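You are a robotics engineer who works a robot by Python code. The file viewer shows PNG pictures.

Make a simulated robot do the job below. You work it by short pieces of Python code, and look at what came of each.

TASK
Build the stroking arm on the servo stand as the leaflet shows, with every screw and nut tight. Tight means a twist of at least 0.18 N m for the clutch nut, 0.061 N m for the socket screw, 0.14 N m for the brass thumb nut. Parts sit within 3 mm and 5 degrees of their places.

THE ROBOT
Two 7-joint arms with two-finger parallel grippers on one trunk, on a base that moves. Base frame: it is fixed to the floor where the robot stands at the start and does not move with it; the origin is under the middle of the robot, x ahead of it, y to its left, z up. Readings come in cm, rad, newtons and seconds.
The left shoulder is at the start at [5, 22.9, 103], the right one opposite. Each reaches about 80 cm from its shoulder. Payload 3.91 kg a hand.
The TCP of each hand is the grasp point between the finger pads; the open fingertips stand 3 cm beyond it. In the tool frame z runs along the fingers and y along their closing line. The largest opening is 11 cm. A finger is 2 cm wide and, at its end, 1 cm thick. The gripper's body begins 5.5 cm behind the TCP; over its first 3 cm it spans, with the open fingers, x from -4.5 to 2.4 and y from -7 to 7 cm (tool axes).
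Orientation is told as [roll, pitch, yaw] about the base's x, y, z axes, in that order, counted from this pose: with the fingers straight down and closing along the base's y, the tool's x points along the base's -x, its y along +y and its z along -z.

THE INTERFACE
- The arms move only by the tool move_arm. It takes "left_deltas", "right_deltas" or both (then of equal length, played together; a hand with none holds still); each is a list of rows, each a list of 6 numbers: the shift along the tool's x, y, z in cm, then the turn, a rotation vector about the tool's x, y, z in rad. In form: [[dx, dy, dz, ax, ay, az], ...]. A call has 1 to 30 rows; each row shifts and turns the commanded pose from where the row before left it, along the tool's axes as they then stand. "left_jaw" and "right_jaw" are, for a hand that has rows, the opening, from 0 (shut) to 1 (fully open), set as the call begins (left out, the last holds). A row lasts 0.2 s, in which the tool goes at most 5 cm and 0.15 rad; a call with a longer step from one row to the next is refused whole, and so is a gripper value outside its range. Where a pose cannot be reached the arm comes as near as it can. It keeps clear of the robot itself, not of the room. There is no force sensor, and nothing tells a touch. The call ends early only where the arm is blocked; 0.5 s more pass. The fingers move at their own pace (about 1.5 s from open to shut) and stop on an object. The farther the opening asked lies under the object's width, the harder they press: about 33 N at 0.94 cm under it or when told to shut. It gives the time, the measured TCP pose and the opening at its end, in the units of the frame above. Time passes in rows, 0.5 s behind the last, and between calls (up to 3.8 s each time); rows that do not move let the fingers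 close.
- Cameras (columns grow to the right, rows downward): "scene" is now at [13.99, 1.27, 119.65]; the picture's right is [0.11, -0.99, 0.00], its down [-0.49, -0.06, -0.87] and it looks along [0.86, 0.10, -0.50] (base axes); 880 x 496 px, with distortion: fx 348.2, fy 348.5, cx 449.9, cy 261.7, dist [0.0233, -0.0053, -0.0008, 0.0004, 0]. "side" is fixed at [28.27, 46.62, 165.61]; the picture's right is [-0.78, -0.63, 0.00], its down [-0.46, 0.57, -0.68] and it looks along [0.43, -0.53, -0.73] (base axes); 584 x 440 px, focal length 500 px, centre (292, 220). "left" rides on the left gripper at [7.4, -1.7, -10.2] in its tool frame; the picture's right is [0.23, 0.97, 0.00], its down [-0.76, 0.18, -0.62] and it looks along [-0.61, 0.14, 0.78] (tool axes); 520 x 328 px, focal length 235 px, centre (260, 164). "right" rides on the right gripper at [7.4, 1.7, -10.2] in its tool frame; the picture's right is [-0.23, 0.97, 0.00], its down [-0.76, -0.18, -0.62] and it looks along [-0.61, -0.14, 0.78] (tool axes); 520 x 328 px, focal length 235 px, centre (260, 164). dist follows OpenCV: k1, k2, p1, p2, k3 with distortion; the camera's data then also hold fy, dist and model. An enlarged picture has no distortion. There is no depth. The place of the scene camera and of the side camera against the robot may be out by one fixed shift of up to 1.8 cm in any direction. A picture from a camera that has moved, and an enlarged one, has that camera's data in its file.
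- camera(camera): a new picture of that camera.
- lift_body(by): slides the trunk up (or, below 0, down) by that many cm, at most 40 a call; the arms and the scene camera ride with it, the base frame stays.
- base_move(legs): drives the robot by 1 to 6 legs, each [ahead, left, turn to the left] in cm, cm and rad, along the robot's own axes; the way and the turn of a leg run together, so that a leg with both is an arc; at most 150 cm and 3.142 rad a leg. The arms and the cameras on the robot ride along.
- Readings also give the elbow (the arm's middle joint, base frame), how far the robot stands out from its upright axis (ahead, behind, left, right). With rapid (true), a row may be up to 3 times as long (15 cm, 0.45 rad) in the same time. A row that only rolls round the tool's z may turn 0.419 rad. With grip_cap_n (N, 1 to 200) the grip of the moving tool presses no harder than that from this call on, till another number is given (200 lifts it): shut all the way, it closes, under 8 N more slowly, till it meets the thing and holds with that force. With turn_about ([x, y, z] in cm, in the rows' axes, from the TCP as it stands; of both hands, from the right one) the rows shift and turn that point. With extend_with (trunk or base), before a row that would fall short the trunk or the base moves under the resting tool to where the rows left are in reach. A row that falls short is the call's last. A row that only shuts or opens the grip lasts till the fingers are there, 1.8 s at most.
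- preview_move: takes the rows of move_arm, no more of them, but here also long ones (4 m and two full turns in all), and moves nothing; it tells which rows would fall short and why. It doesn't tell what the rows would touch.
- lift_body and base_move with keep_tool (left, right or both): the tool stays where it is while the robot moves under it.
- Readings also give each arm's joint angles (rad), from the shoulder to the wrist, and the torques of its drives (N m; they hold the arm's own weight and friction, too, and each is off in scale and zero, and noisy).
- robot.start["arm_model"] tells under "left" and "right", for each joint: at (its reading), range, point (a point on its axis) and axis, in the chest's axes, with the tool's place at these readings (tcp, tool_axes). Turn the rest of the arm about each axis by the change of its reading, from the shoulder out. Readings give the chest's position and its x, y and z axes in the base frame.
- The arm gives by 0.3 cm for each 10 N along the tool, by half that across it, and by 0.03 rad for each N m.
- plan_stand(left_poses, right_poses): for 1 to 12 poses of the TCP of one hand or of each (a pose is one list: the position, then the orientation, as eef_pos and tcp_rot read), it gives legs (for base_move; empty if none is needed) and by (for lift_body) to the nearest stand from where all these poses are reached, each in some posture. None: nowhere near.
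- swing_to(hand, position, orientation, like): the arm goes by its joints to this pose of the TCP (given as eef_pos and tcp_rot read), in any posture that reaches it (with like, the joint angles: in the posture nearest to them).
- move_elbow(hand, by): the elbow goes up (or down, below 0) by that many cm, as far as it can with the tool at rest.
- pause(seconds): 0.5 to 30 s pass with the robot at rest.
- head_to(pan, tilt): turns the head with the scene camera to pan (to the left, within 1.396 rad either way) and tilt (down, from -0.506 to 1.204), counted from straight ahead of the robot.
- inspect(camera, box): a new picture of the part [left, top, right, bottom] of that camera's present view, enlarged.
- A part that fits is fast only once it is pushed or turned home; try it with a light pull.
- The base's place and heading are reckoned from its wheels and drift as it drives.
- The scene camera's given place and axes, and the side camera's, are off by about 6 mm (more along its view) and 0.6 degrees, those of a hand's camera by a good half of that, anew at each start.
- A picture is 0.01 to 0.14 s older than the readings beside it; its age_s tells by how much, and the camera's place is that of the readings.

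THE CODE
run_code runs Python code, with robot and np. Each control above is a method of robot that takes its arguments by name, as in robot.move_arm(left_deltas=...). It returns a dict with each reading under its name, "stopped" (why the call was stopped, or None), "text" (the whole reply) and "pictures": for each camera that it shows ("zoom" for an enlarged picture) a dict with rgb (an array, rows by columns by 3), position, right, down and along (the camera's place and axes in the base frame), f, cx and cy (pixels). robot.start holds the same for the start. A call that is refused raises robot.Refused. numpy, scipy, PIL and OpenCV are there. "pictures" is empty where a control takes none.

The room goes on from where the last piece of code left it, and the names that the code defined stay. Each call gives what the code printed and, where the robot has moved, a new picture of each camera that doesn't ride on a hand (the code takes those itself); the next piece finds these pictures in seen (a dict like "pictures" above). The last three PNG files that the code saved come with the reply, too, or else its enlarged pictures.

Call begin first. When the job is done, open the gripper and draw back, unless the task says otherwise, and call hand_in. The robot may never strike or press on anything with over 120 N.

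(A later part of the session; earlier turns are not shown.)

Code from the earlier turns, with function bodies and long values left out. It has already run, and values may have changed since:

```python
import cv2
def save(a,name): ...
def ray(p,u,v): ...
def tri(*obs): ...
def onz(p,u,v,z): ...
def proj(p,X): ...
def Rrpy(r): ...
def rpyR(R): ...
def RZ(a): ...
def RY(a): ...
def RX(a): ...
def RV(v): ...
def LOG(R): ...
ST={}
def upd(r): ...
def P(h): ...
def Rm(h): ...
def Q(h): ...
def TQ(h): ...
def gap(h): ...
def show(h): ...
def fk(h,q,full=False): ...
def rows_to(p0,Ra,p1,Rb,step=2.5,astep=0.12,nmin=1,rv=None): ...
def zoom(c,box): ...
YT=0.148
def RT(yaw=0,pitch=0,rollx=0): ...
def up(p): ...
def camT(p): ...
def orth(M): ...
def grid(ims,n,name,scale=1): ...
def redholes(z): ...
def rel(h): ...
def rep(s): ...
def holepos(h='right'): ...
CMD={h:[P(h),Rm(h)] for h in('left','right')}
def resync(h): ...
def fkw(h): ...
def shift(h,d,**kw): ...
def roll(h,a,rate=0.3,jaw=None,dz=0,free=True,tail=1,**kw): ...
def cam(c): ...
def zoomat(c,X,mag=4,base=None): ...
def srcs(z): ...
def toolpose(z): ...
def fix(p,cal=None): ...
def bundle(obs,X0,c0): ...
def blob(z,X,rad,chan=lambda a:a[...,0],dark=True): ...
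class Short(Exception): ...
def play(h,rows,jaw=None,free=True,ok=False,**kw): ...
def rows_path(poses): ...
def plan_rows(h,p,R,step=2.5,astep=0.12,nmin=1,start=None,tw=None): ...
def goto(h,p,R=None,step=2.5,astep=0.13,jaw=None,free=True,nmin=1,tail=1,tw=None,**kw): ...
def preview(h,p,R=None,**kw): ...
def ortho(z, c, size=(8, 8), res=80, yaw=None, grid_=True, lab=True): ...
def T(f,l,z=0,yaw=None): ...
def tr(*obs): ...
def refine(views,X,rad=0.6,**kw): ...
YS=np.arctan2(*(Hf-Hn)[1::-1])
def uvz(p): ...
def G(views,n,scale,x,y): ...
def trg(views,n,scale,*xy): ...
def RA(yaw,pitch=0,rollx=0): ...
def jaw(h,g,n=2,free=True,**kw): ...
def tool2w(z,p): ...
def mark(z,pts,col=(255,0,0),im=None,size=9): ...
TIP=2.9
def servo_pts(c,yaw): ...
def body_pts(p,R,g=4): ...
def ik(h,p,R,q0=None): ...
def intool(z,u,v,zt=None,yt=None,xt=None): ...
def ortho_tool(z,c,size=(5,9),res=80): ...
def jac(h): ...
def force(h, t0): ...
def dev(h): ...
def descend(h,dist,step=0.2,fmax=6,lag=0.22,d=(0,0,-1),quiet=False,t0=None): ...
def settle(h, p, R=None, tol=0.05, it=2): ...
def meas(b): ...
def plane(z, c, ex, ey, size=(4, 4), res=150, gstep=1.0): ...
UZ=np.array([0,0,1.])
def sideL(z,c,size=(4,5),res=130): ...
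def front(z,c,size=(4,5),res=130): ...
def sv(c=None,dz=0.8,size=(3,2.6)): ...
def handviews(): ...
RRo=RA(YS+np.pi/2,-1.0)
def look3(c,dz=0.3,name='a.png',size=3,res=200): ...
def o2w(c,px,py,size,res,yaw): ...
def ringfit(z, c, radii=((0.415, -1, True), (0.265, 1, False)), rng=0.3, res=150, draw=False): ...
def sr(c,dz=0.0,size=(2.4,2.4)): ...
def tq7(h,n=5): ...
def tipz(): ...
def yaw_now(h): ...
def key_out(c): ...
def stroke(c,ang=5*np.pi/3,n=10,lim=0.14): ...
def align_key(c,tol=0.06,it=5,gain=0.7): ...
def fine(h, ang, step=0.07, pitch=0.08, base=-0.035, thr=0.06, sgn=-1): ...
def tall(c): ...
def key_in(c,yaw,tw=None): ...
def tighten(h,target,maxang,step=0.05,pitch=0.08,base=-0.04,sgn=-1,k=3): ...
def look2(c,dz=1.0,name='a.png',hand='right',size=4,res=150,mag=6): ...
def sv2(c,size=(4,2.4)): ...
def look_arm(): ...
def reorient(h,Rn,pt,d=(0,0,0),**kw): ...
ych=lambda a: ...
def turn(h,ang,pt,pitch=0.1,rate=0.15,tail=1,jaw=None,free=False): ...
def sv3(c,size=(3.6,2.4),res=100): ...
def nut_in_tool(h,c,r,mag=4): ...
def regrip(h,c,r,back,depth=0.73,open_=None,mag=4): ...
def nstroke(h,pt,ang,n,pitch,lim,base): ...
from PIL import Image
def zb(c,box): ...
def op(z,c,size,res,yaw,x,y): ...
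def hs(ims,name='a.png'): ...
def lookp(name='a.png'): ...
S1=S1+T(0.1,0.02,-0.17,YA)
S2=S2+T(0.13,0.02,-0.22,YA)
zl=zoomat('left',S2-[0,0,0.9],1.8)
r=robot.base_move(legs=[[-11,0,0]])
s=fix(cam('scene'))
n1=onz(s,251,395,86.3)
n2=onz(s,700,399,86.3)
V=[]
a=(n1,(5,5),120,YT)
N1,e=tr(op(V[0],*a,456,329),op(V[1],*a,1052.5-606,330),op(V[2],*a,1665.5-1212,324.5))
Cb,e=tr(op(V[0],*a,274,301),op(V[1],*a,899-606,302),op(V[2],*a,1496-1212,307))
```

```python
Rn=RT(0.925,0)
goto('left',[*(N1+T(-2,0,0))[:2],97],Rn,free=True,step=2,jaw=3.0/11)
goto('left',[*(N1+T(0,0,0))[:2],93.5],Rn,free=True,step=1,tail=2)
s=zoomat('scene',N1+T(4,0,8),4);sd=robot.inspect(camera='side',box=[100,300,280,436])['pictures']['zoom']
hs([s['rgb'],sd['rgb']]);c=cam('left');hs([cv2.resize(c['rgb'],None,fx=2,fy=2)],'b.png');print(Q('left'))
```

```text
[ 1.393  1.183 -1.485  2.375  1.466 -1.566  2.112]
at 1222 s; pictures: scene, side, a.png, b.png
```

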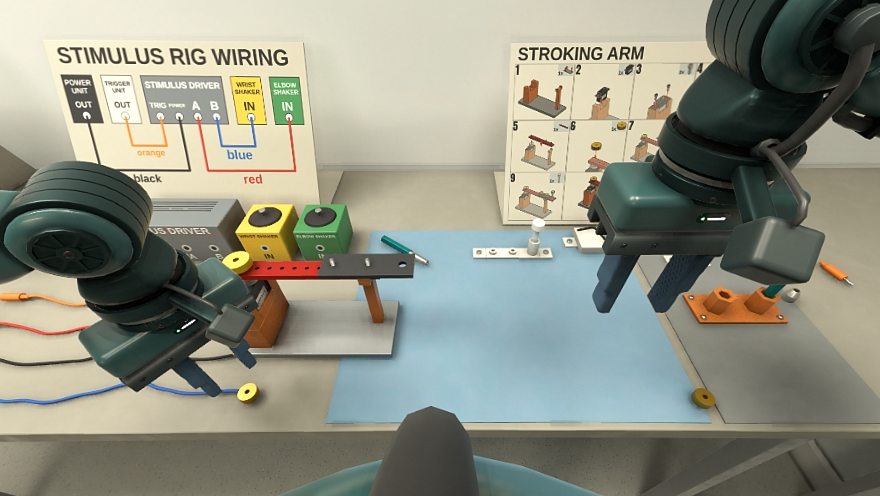

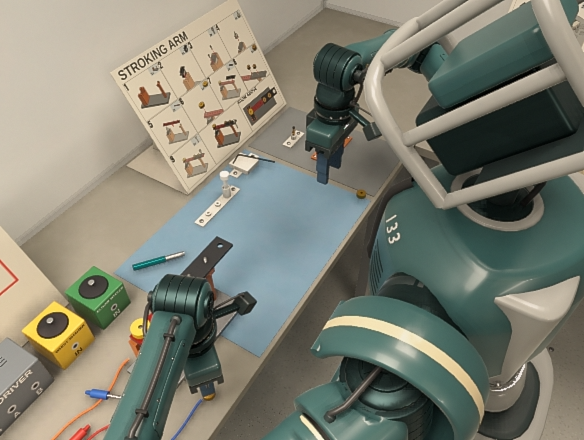

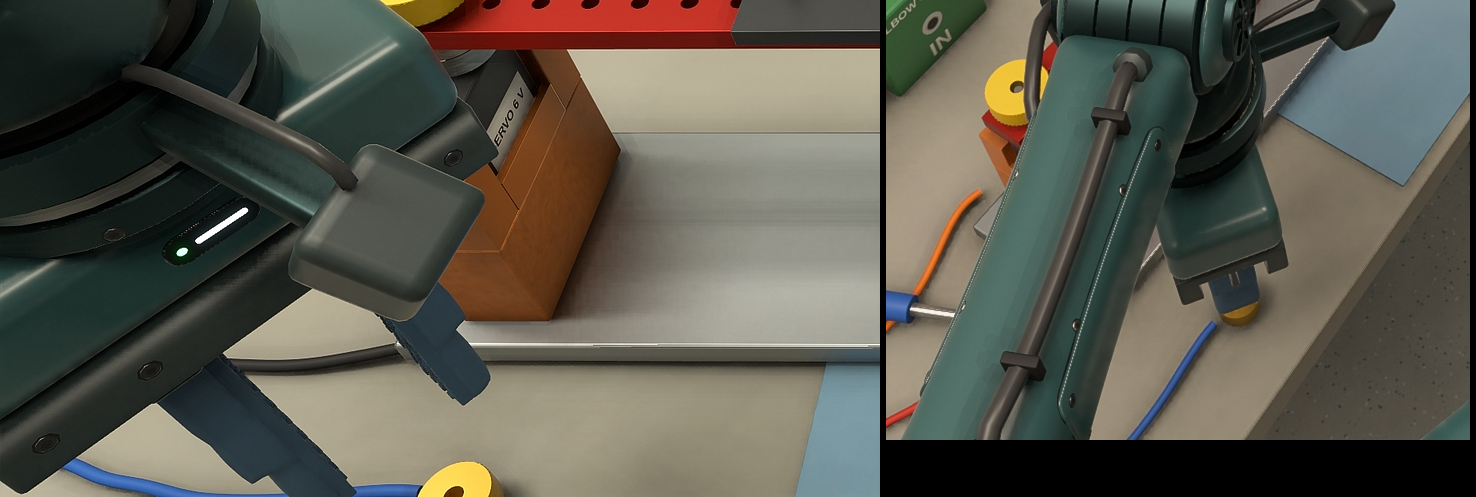

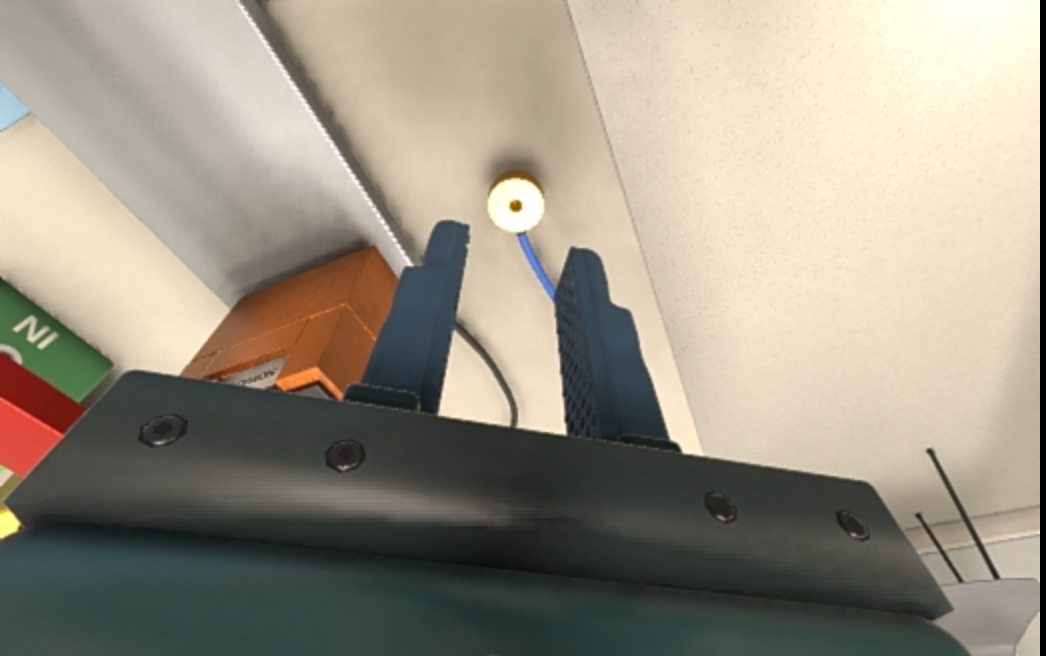

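```python
cf=fix(c);t,R=cf['tool']
for nm,(x,y),z in [('block foot',(373,248),86.0),('block top',(325,370),93.5),('block top2',(280,385),93.5),('arm low edge',(85,400),96.2),('arm low edge2',(0,345),96.2)]:
    X=onz(cf,x/2,y/2,z);print(nm,uvz(X),(R.T@(X-t))[:2])
print(RZ(-YT-0.925)@(t-N1))
```

```text
block foot [70.614 18.22  86.   ] [-3.33  -5.405]
block top [70.148 18.318 93.5  ] [-3.146 -4.968]
block top2 [71.796 18.275 93.5  ] [-4.101 -6.311]
arm low edge [73.295 15.148 96.2  ] [-2.506 -9.386]
arm low edge2 [73.361 13.319 96.2  ] [ -1.083 -10.537]
[ 0.023 -0.038  6.944]
at 1222 s; pictures: none, as the robot has not moved
```

```python
goto('left',N1+[0,0,4.2],Rn,free=False,step=0.7,tail=2)
ok=descend('left',4.2-(TIP-0.72),0.3,fmax=3,lag=0.25,quiet=True);print(ok,dev('left'))
def nut_t(h,c,r=1.06,mag=5):
    z=zoomat(h,c,mag);X,sc_,im=ringfit(z,c,radii=((r,0,True),(0.28,1,False)),rng=0.3,res=120);t,R=fix(z)['tool'];return R.T@(X-t),X,sc_,im
e,X,sc_,im=nut_t('left',N1);print(e,X,sc_)
hs([im,ortho_tool(zoomat('left',N1,3),e,(6,5),100)])
```

```text
True [ 0.14  -0.009 -0.12 ]
[0.046 0.029 2.11 ] [60.836 28.016 86.527] 6.659999999999986
at 1227 s; pictures: scene, side, a.png
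```

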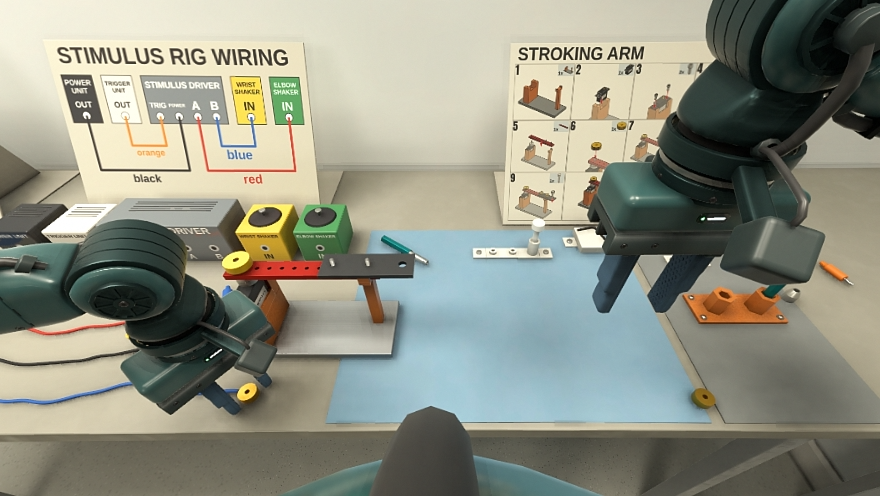

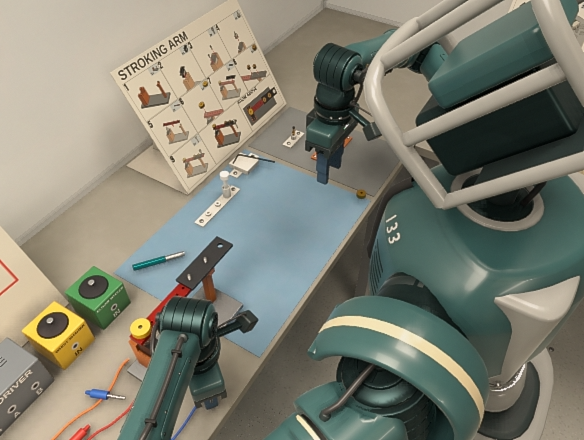

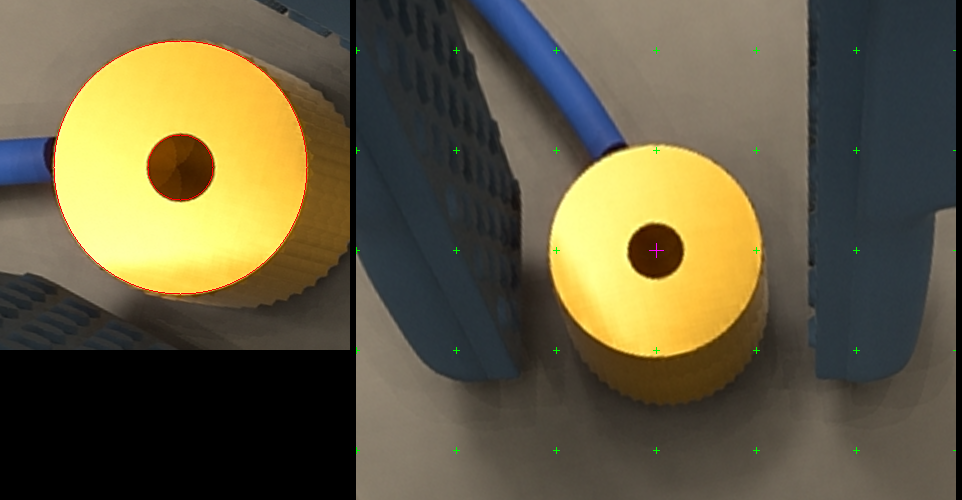

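```python
print(jaw('left',0,free=False))
e,X,sc_,im=nut_t('left',N1);print(e,sc_)
shift('left',[0,0,5],free=False,step=0.8)
shift('left',T(-1.5,0,11),free=True,step=2,tail=2)
t,R=fix(cam('left'))['tool'];e2,X,sc_,im2=nut_t('left',t+R@e);print(e2,sc_,gap('left'))
NT=e2.copy()
hs([im,im2])
```

```text
2.05
[ 0.067 -0.014  2.108] 6.363479483325328
[ 0.059 -0.01   2.108] 6.293541443282346 2.05
at 1231 s; pictures: scene, side, a.png
```

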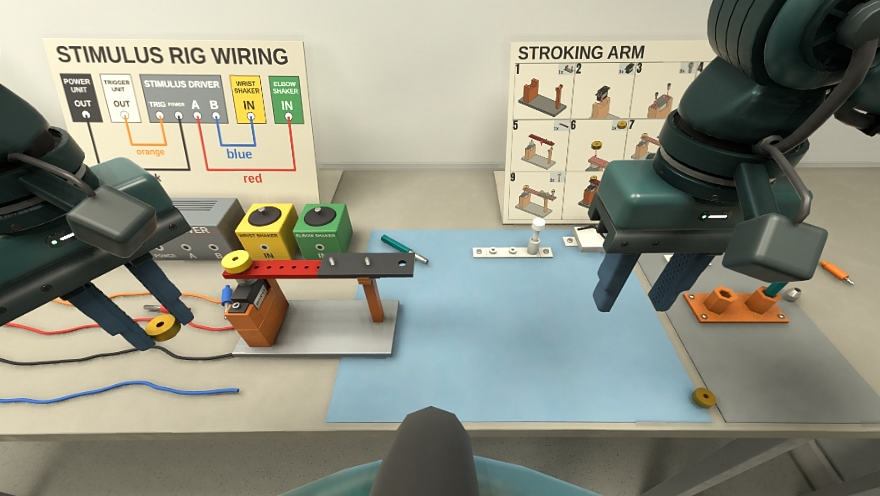

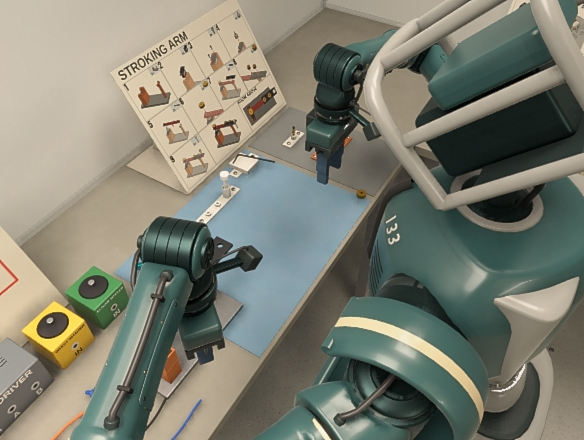

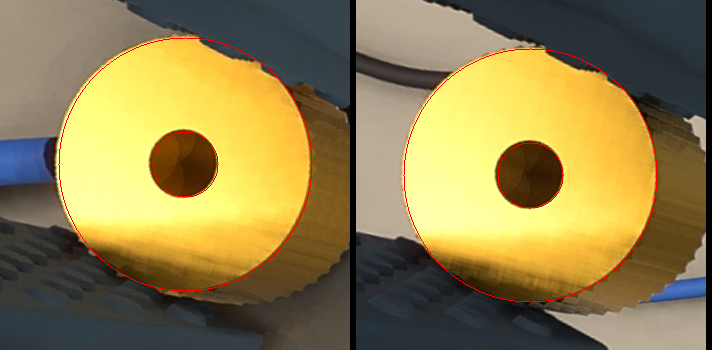

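```python
Rs=RT(1.0,0)
goto('left',S1+[0,0,6.2],Rs,free=True,step=2,tail=2);print(Q('left'))
yo=-0.3
RRo2=RZ(yo)@RRo;PRo2=S1+T(1.7,-19,0.1,YS+yo)
print(preview('right',PRo2+T(0,-3,6),RRo2))
goto('right',PRo2+T(0,-3,6),RRo2,free=True,jaw=1)
goto('right',PRo2,RRo2,free=True,step=1.5,tail=2);print(Q('right'))
def sideR(c,size=(5,4),res=160,mag=6):
    z=zoomat('right',c,mag);d=c-fix(z)['position'];d[2]=0;d/=np.linalg.norm(d);ex=np.cross(d,UZ)
    return plane(z,c,ex,UZ,size,res,0.5),z,ex
im,zr,ex=sideR(S1+[0,0,1],(5,6),130);zl=zoomat('left',S1,5)
hs([im,ortho(zl,S1,(4,4),180,YT+1.0)])
```

```text
[ 1.686  0.654 -1.403  1.88   1.731 -1.772  2.241]
right hand would fall short: row 7 (row 7: joint 7 at its end (1 is at the shoulder); short by 1.3 cm and 0.227 rad; another posture of the arm reaches the last pose; with extend_with the robot looks for a place from which the rows are in reach)
TEXT: ['right hand out of reach, approached as far as the arm can: row 12 (row 12: joint 7 at its end (1 is at the shoulder); short by 0.5 cm and 0.105 rad)']
resync [-0.746 -1.109  0.143] [-0.109  0.159 -0.108]
Traceback (most recent call last):
  File "code140", line 6, in <module>
    goto('right',PRo2+T(0,-3,6),RRo2,free=True,jaw=1)
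    ~~~~^^^^^^^^^^^^^^^^^^^^^^^^^^^^^^^^^^^^^^^^^^^^^
  File "code23", line 20, in goto
    return play(h,plan_rows(h,p,R,step,astep,nmin,tw=tw)+[[0]*6]*tail,jaw,free,**kw)
  File "code21", line 31, in play
    if r.get('short') and not ok: raise Short(h)
                                  ^^^^^^^^^^^^^^
Short: right
at 1236 s; pictures: scene, side
```

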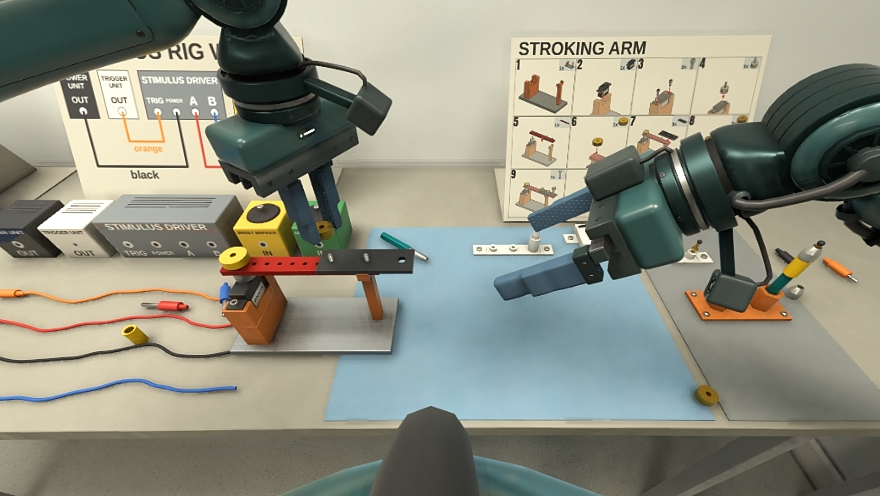

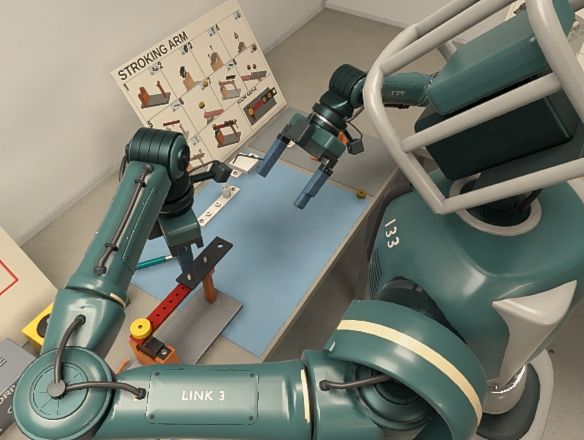

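```python
roll('right',0.3,free=True)
Rr=CMD['right'][1].copy();print(Q('right'),Rr)
mcam=np.array([7.4,1.7,-10.2])
camp=S1+T(0,-31,0.0,YS-0.25)
PRo2=camp-Rr@mcam;print(uvz(PRo2),uvz(camp),preview('right',PRo2,Rr))
goto('right',PRo2,Rr,free=True,step=1.5,tail=2);print(Q('right'));RRo2=Rr
def sideR(c,size=(5,4),res=160,mag=6):
    z=zoomat('right',c,mag);d=c-fix(z)['position'];d[2]=0;d/=np.linalg.norm(d);ex=np.cross(d,UZ)
    return plane(z,c,ex,UZ,size,res,0.5),z,ex
im,zr,ex=sideR(S1+[0,0,1.5],(5,6),130);zl=zoomat('left',S1,5)
hs([im,ortho(zl,S1,(4,4),180,YT+1.0)])
```

```text
[ 0.96   1.016 -0.77   2.358 -1.574  1.107 -2.712] [[-0.546 -0.828  0.127]
 [-0.491  0.44   0.752]
 [-0.678  0.348 -0.647]]
[ 74.715 -12.425  96.413] [ 66.482 -21.869  98.587] every row is in reach
[ 0.831  0.878 -0.918  2.133 -1.756  0.986 -2.899]
at 1239 s; pictures: scene, side, a.png
```

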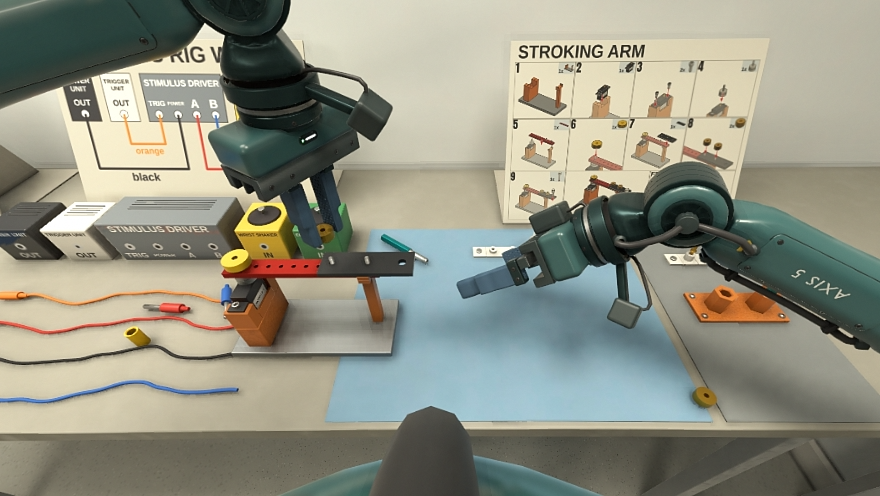

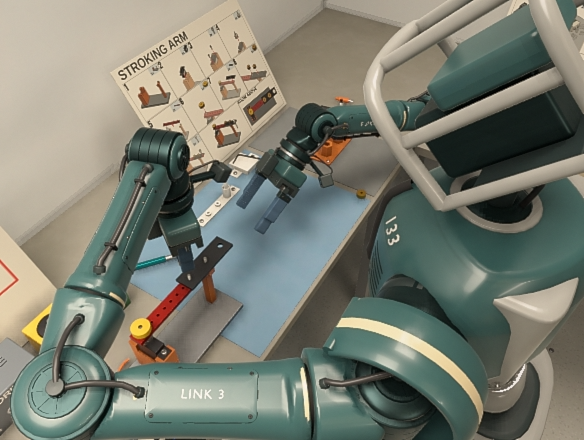

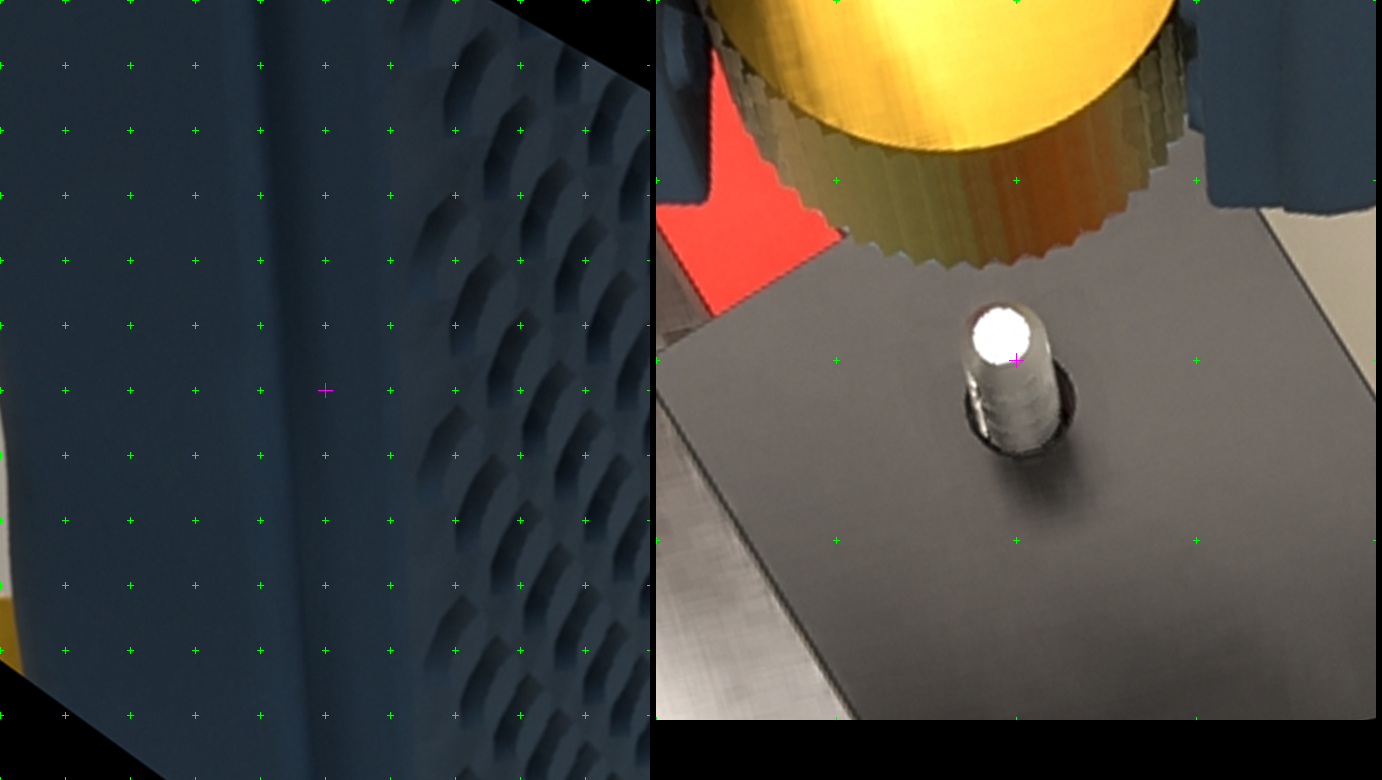

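```python
jaw('right',0.5,free=True);print(uvz(np.array(ST['right_elbow'])))
im,zr,ex=sideR(S1+[0,0,1.5],(5,6),130);zl=zoomat('left',S1,5)
hs([im,cv2.resize(cam('right')['rgb'],None,fx=2,fy=2)])
```

```text
[ 54.719 -50.723 101.5  ]
at 1241 s; pictures: scene, side, a.png
```

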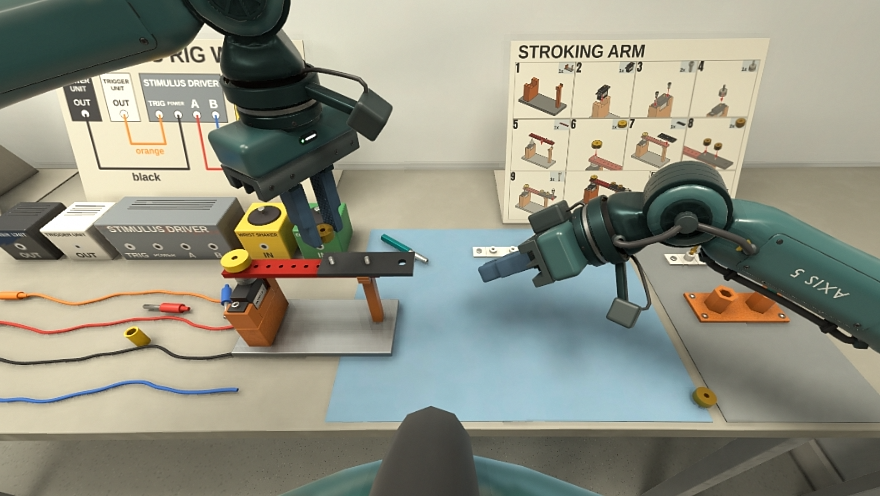

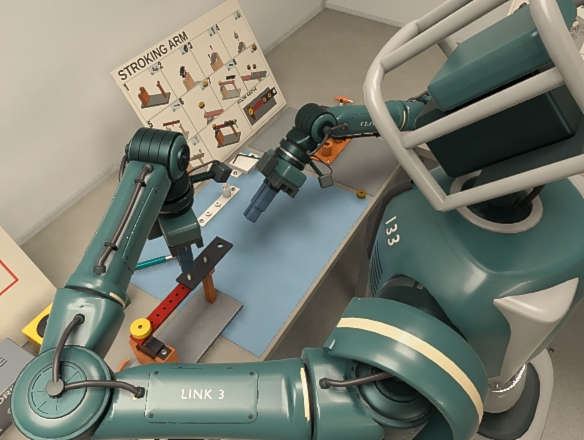

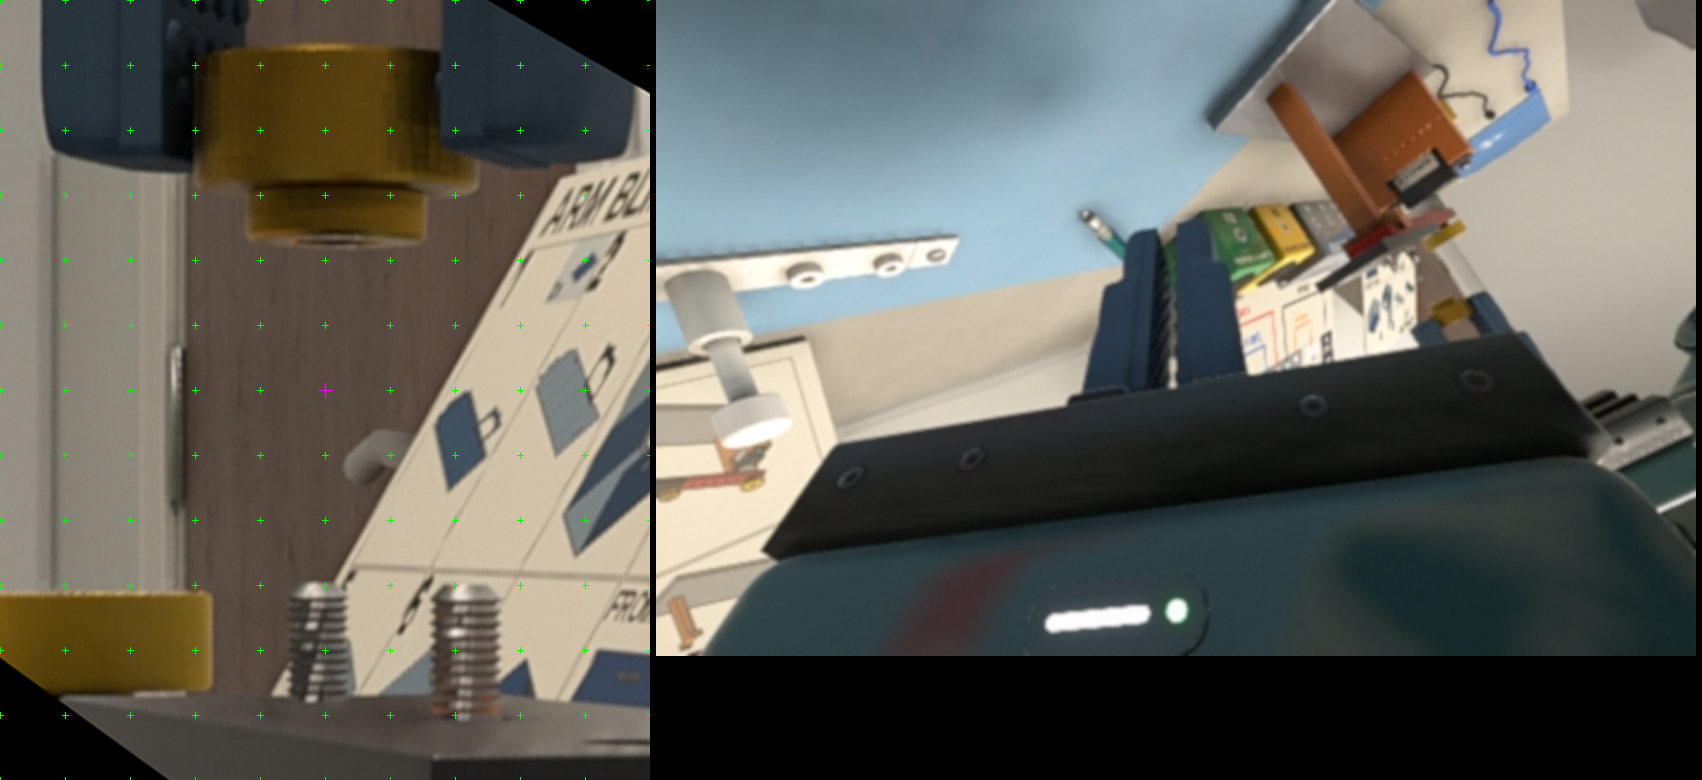

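```python
dS=T(0.133,0.083,0.01,YT+1.0);S1=S1+dS;S2=S2+dS
NB=np.array([NT[0],NT[1],NT[2]+1.46])
Rs=RT(1.3,0)
goto('left',S1+[0,0,2.0]-Rs@NB,Rs,free=False,step=1,tail=3);print(Q('left'))
def lookn(S,h='left'):
    im,zr,ex=sideR(S+[0,0,0.5],(4,4),170);zl=zoomat(h,S,5);t,R=fix(zl)['tool']
    print('nut bottom - stud (tool fwd,left,up)',np.round(RZ(-np.arctan2(-R[1,0],-R[0,0]))@(t+R@NB-S),3),'along ex',round((t+R@NB-S)@ex,3),'axis',np.round(R[:2,2],3))
    hs([im,ortho(zl,S,(4,4),170,np.arctan2(-R[1,0],-R[0,0]))])
lookn(S1)
```

```text
[ 1.669  0.668 -1.421  1.895  1.712 -1.749  2.543]
nut bottom - stud (tool fwd,left,up) [ 0.075 -0.046  1.973] along ex 0.047 axis [-0.001  0.003]
at 1242 s; pictures: scene, side, a.png
```

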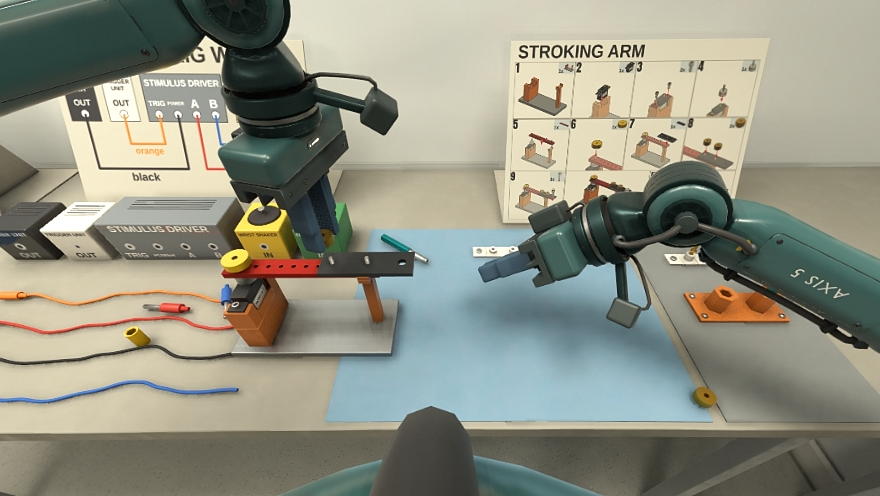

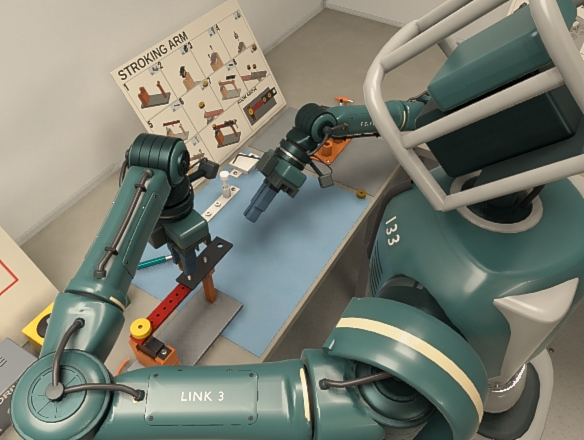

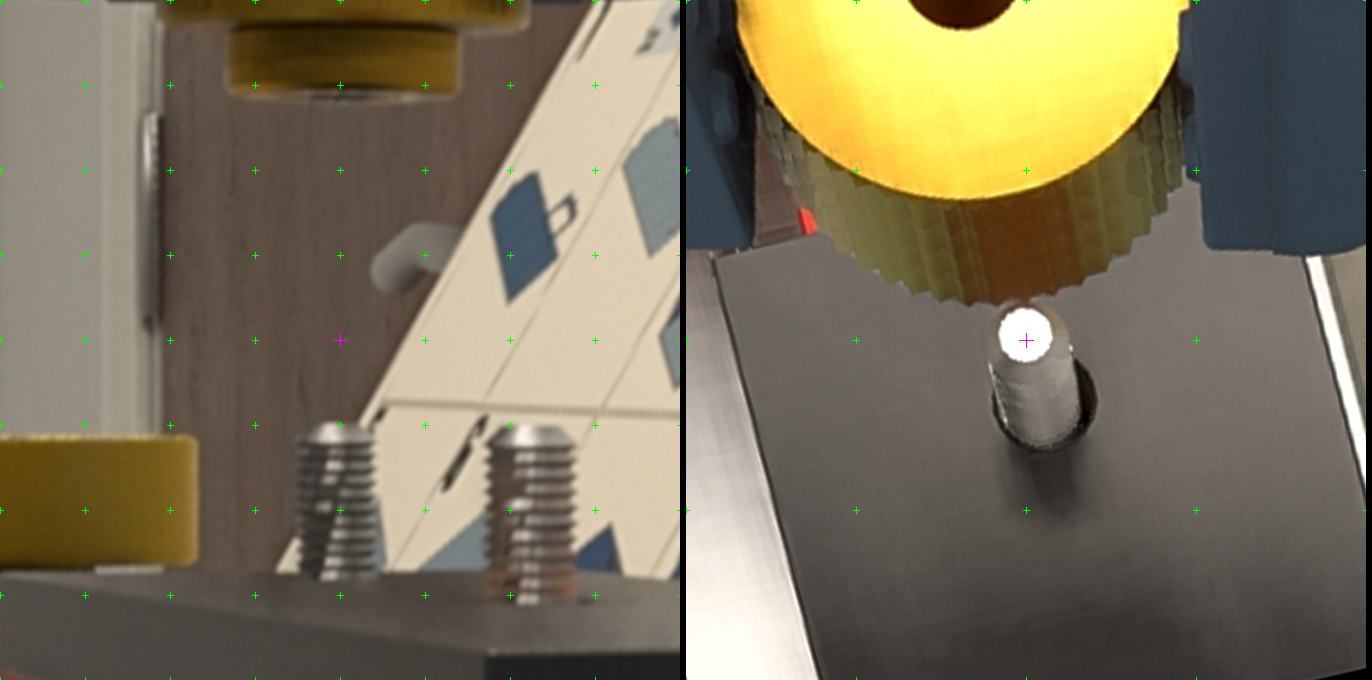

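```python
S1=S1+T(0.035,0,0,YT+1.3)
shift('left',T(-0.04,0.04,-1.7,YT+1.3),free=False,step=0.5,tail=3)
lookn(S1)
```

```text
nut bottom - stud (tool fwd,left,up) [-0.161  0.035  0.287] along ex -0.037 axis [-0.001  0.003]
at 1244 s; pictures: scene, side, a.png
```

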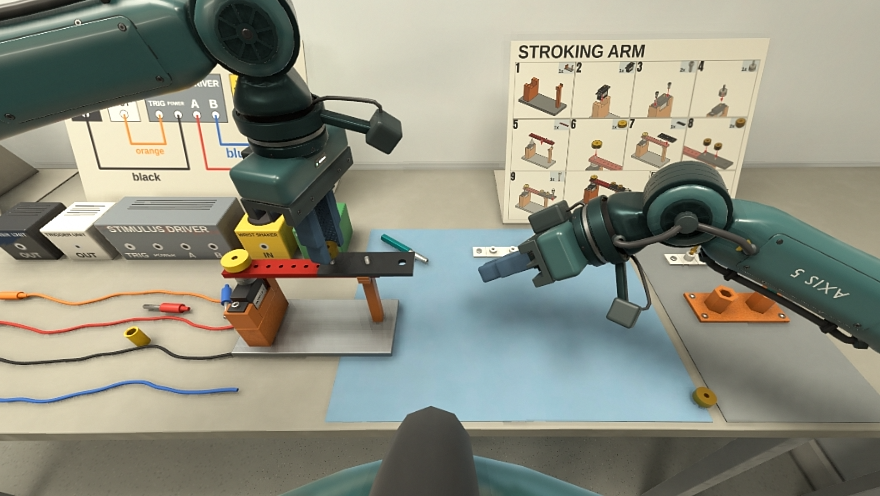

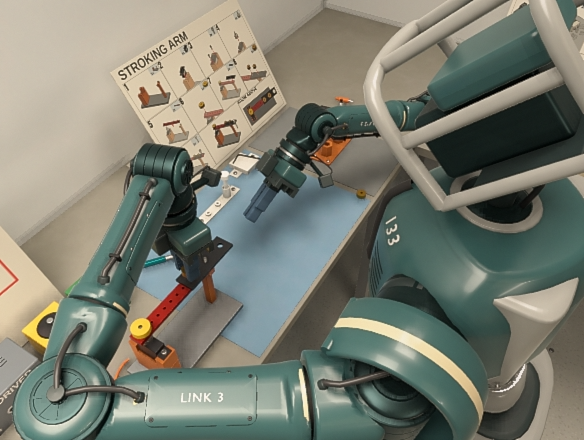

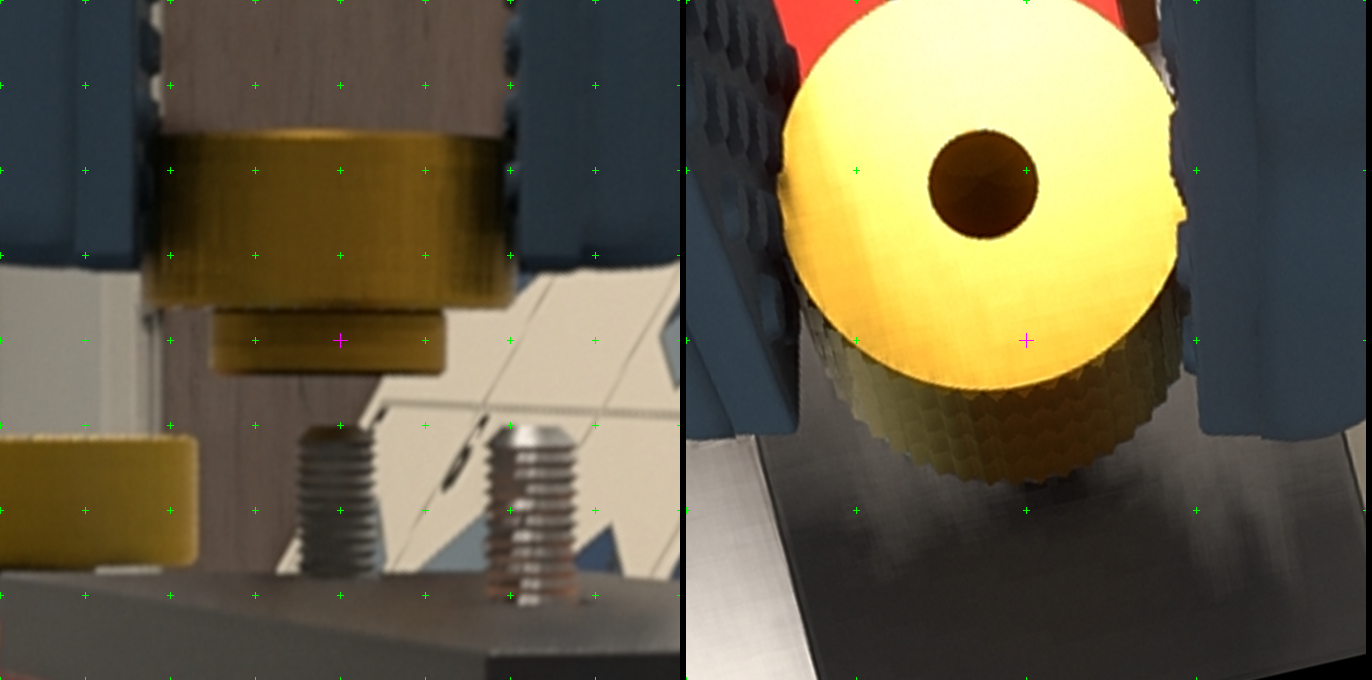

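```python
def align(h,S,pt,tol=0.05,n=5,g=0.6):
    for i in range(n):
        t,R=fix(cam(h))['tool'];e=(t+R@pt-S);e[2]=0
        print('  err',np.round(e[:2],3))
        if np.linalg.norm(e)<tol: return True
        shift(h,-g*e,free=False,tail=2)
    return False
align('left',S1,NB)
lookn(S1)
```

```text
err [-0.055 -0.155]
  err [-0.035 -0.082]
  err [ 0.05  -0.001]
nut bottom - stud (tool fwd,left,up) [ 0.005 -0.049  0.239] along ex 0.049 axis [-0.001  0.003]
at 1245 s; pictures: scene, side, a.png
```

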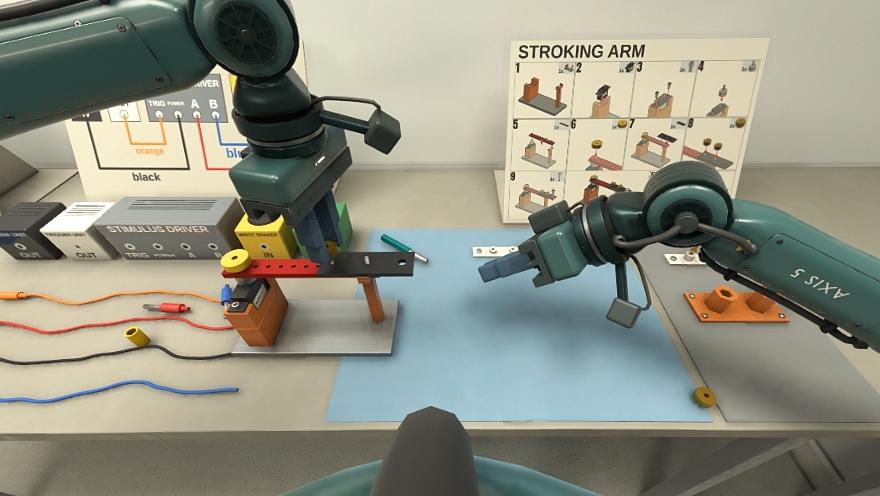

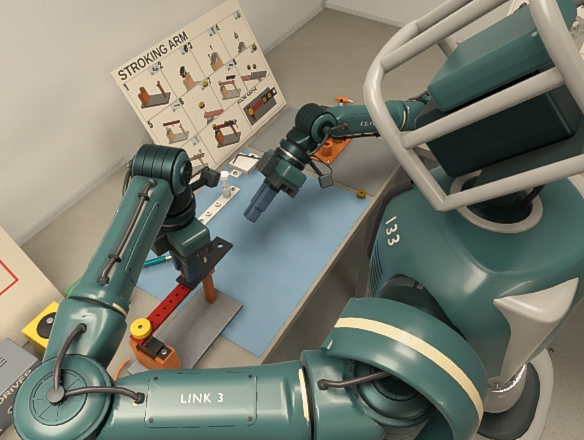

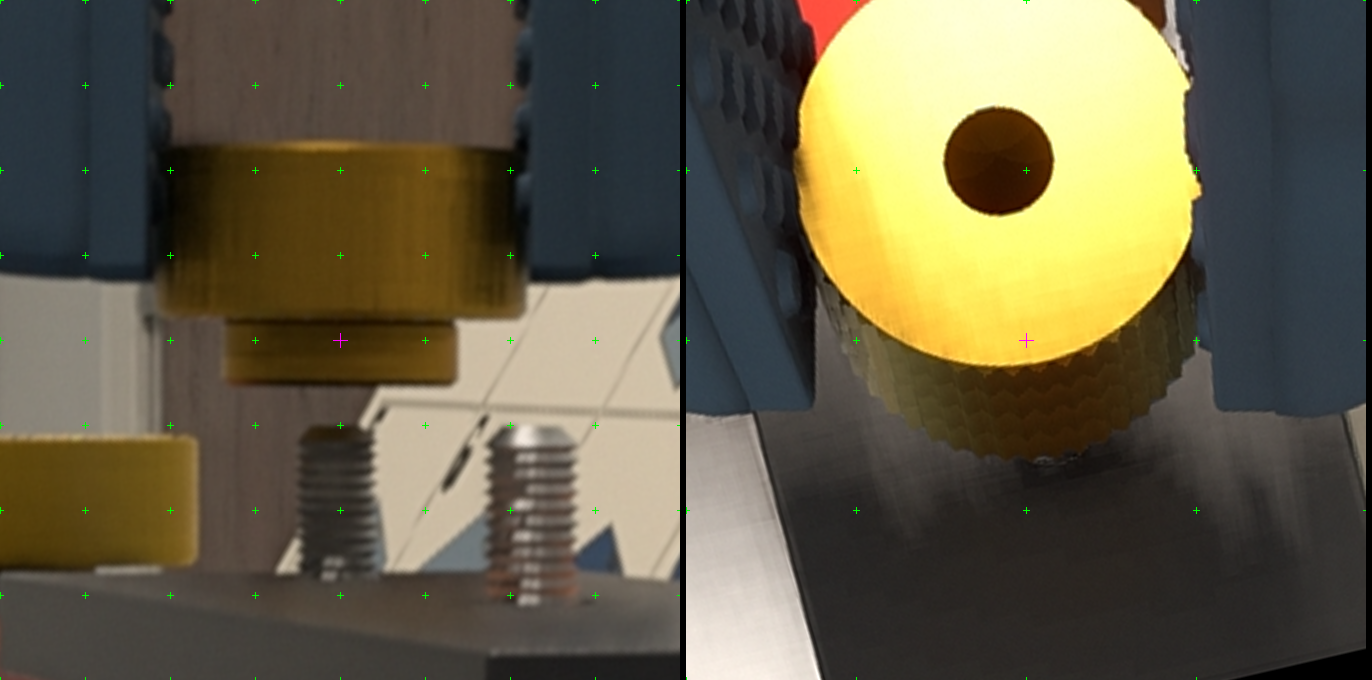

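```python
t0=TQ('left').copy()
ok=descend('left',1.1,0.1,fmax=3,lag=0.2,t0=t0)
lookn(S1)
```

```text
0 cmd z 102.37 dev [-0.04  0.03  0.02] F [-0.1  0.1  0. ]
1 cmd z 102.27 dev [-0.01 -0.01  0.01] F [-0.3  0.2  0.4]
2 cmd z 102.17 dev [-0.04 -0.03  0.1 ] F [-0.   0.  -0.3]
3 cmd z 102.07 dev [-0.    0.04  0.13] F [-0.1  0.2 -0.2]
4 cmd z 101.97 dev [ 0.05 -0.    0.05] F [-1.3 -0.4 -0.2]
5 cmd z 101.87 dev [ 0.04 -0.06  0.09] F [-0.7 -0.1  0.7]
6 cmd z 101.77 dev [ 0.01 -0.03 -0.02] F [-0.6 -0.   0.1]
7 cmd z 101.67 dev [ 0.07 -0.01  0.02] F [-0.2 -2.8 -0.7]
8 cmd z 101.57 dev [ 0.06 -0.01  0.1 ] F [ 0.3 -2.7  2. ]
9 cmd z 101.47 dev [ 0.05 -0.01  0.2 ] F [-0.5 -2.2  5. ]
nut bottom - stud (tool fwd,left,up) [-0.009 -0.05  -0.637] along ex 0.05 axis [0. 0.]
at 1250 s; pictures: scene, side, a.png
```

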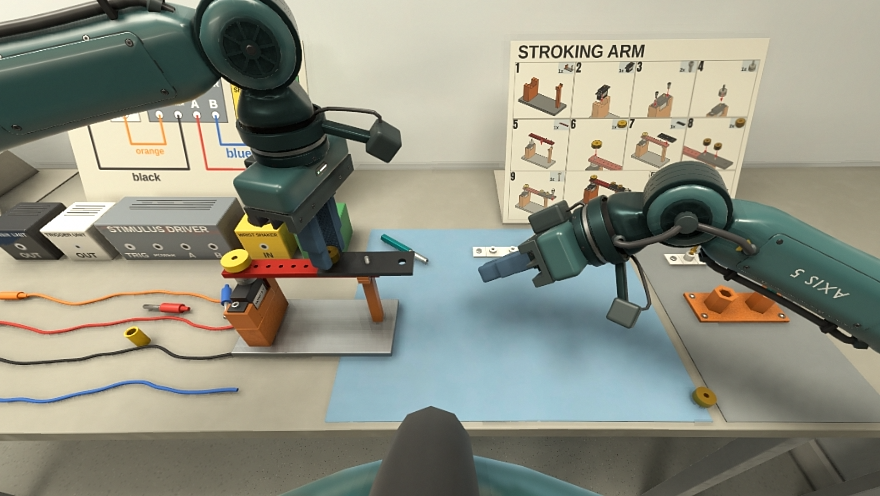

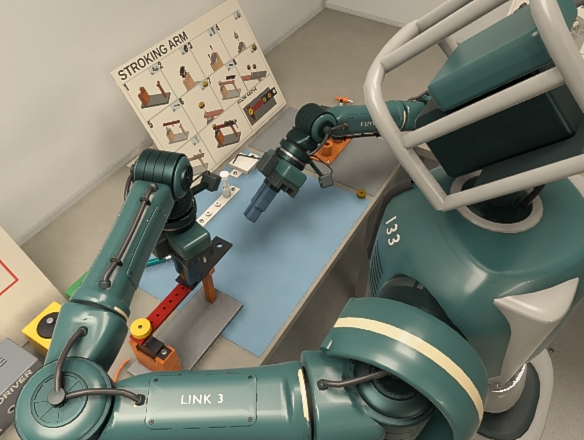

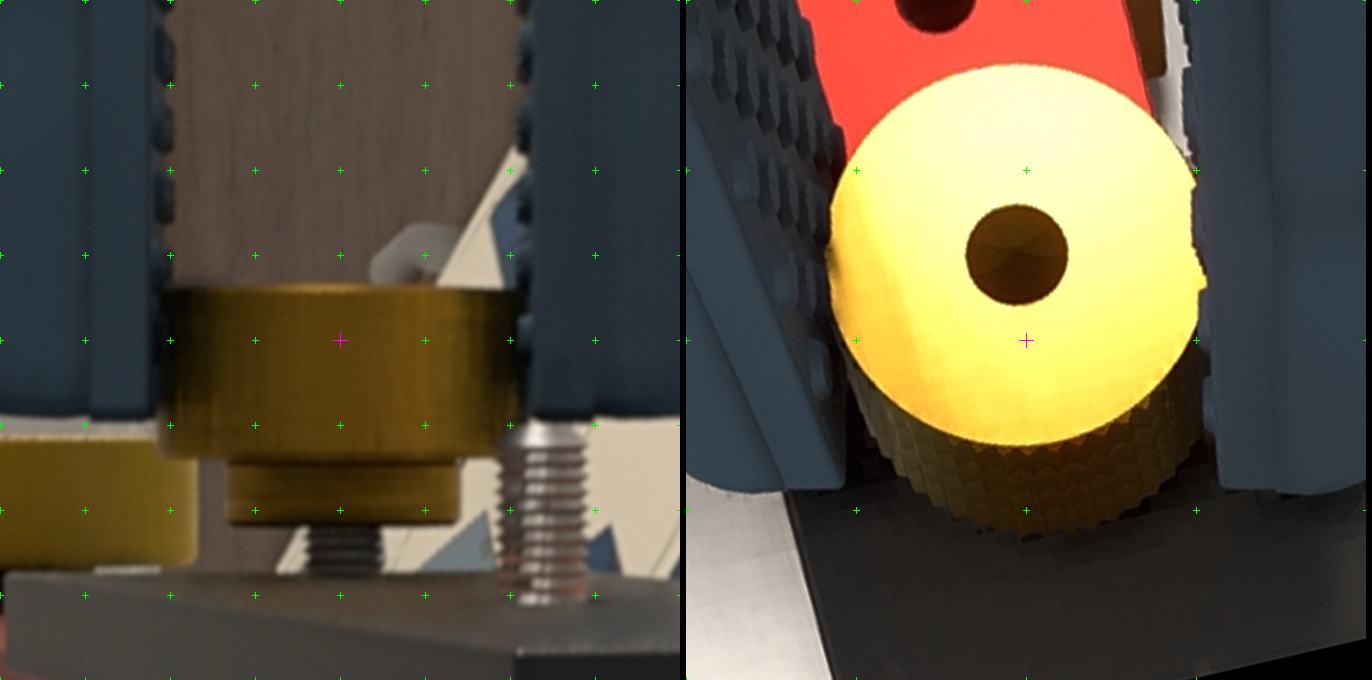

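```python
shift('left',[0,0,0.04],free=False)
pt=np.array([NT[0],NT[1],0])
r=nstroke('left',pt,5.25,7,0.08,0.12,-0.04)
print(Q('left'),force('left',t0))
im,zr,ex=sideR(S1+[0,0,0],(4,3),170);ims=[im];hs(ims)
```

```text
net [0.01, 0.02, 0.02, 0.02, -0.0, 0.02, 0.01] F dev [ 0.03 -0.15  0.04]
[ 1.496  0.67  -1.332  1.93   1.581 -1.766 -2.697] [ 1.635 -2.639  2.89 ]
at 1260 s; pictures: scene, side, a.png
```

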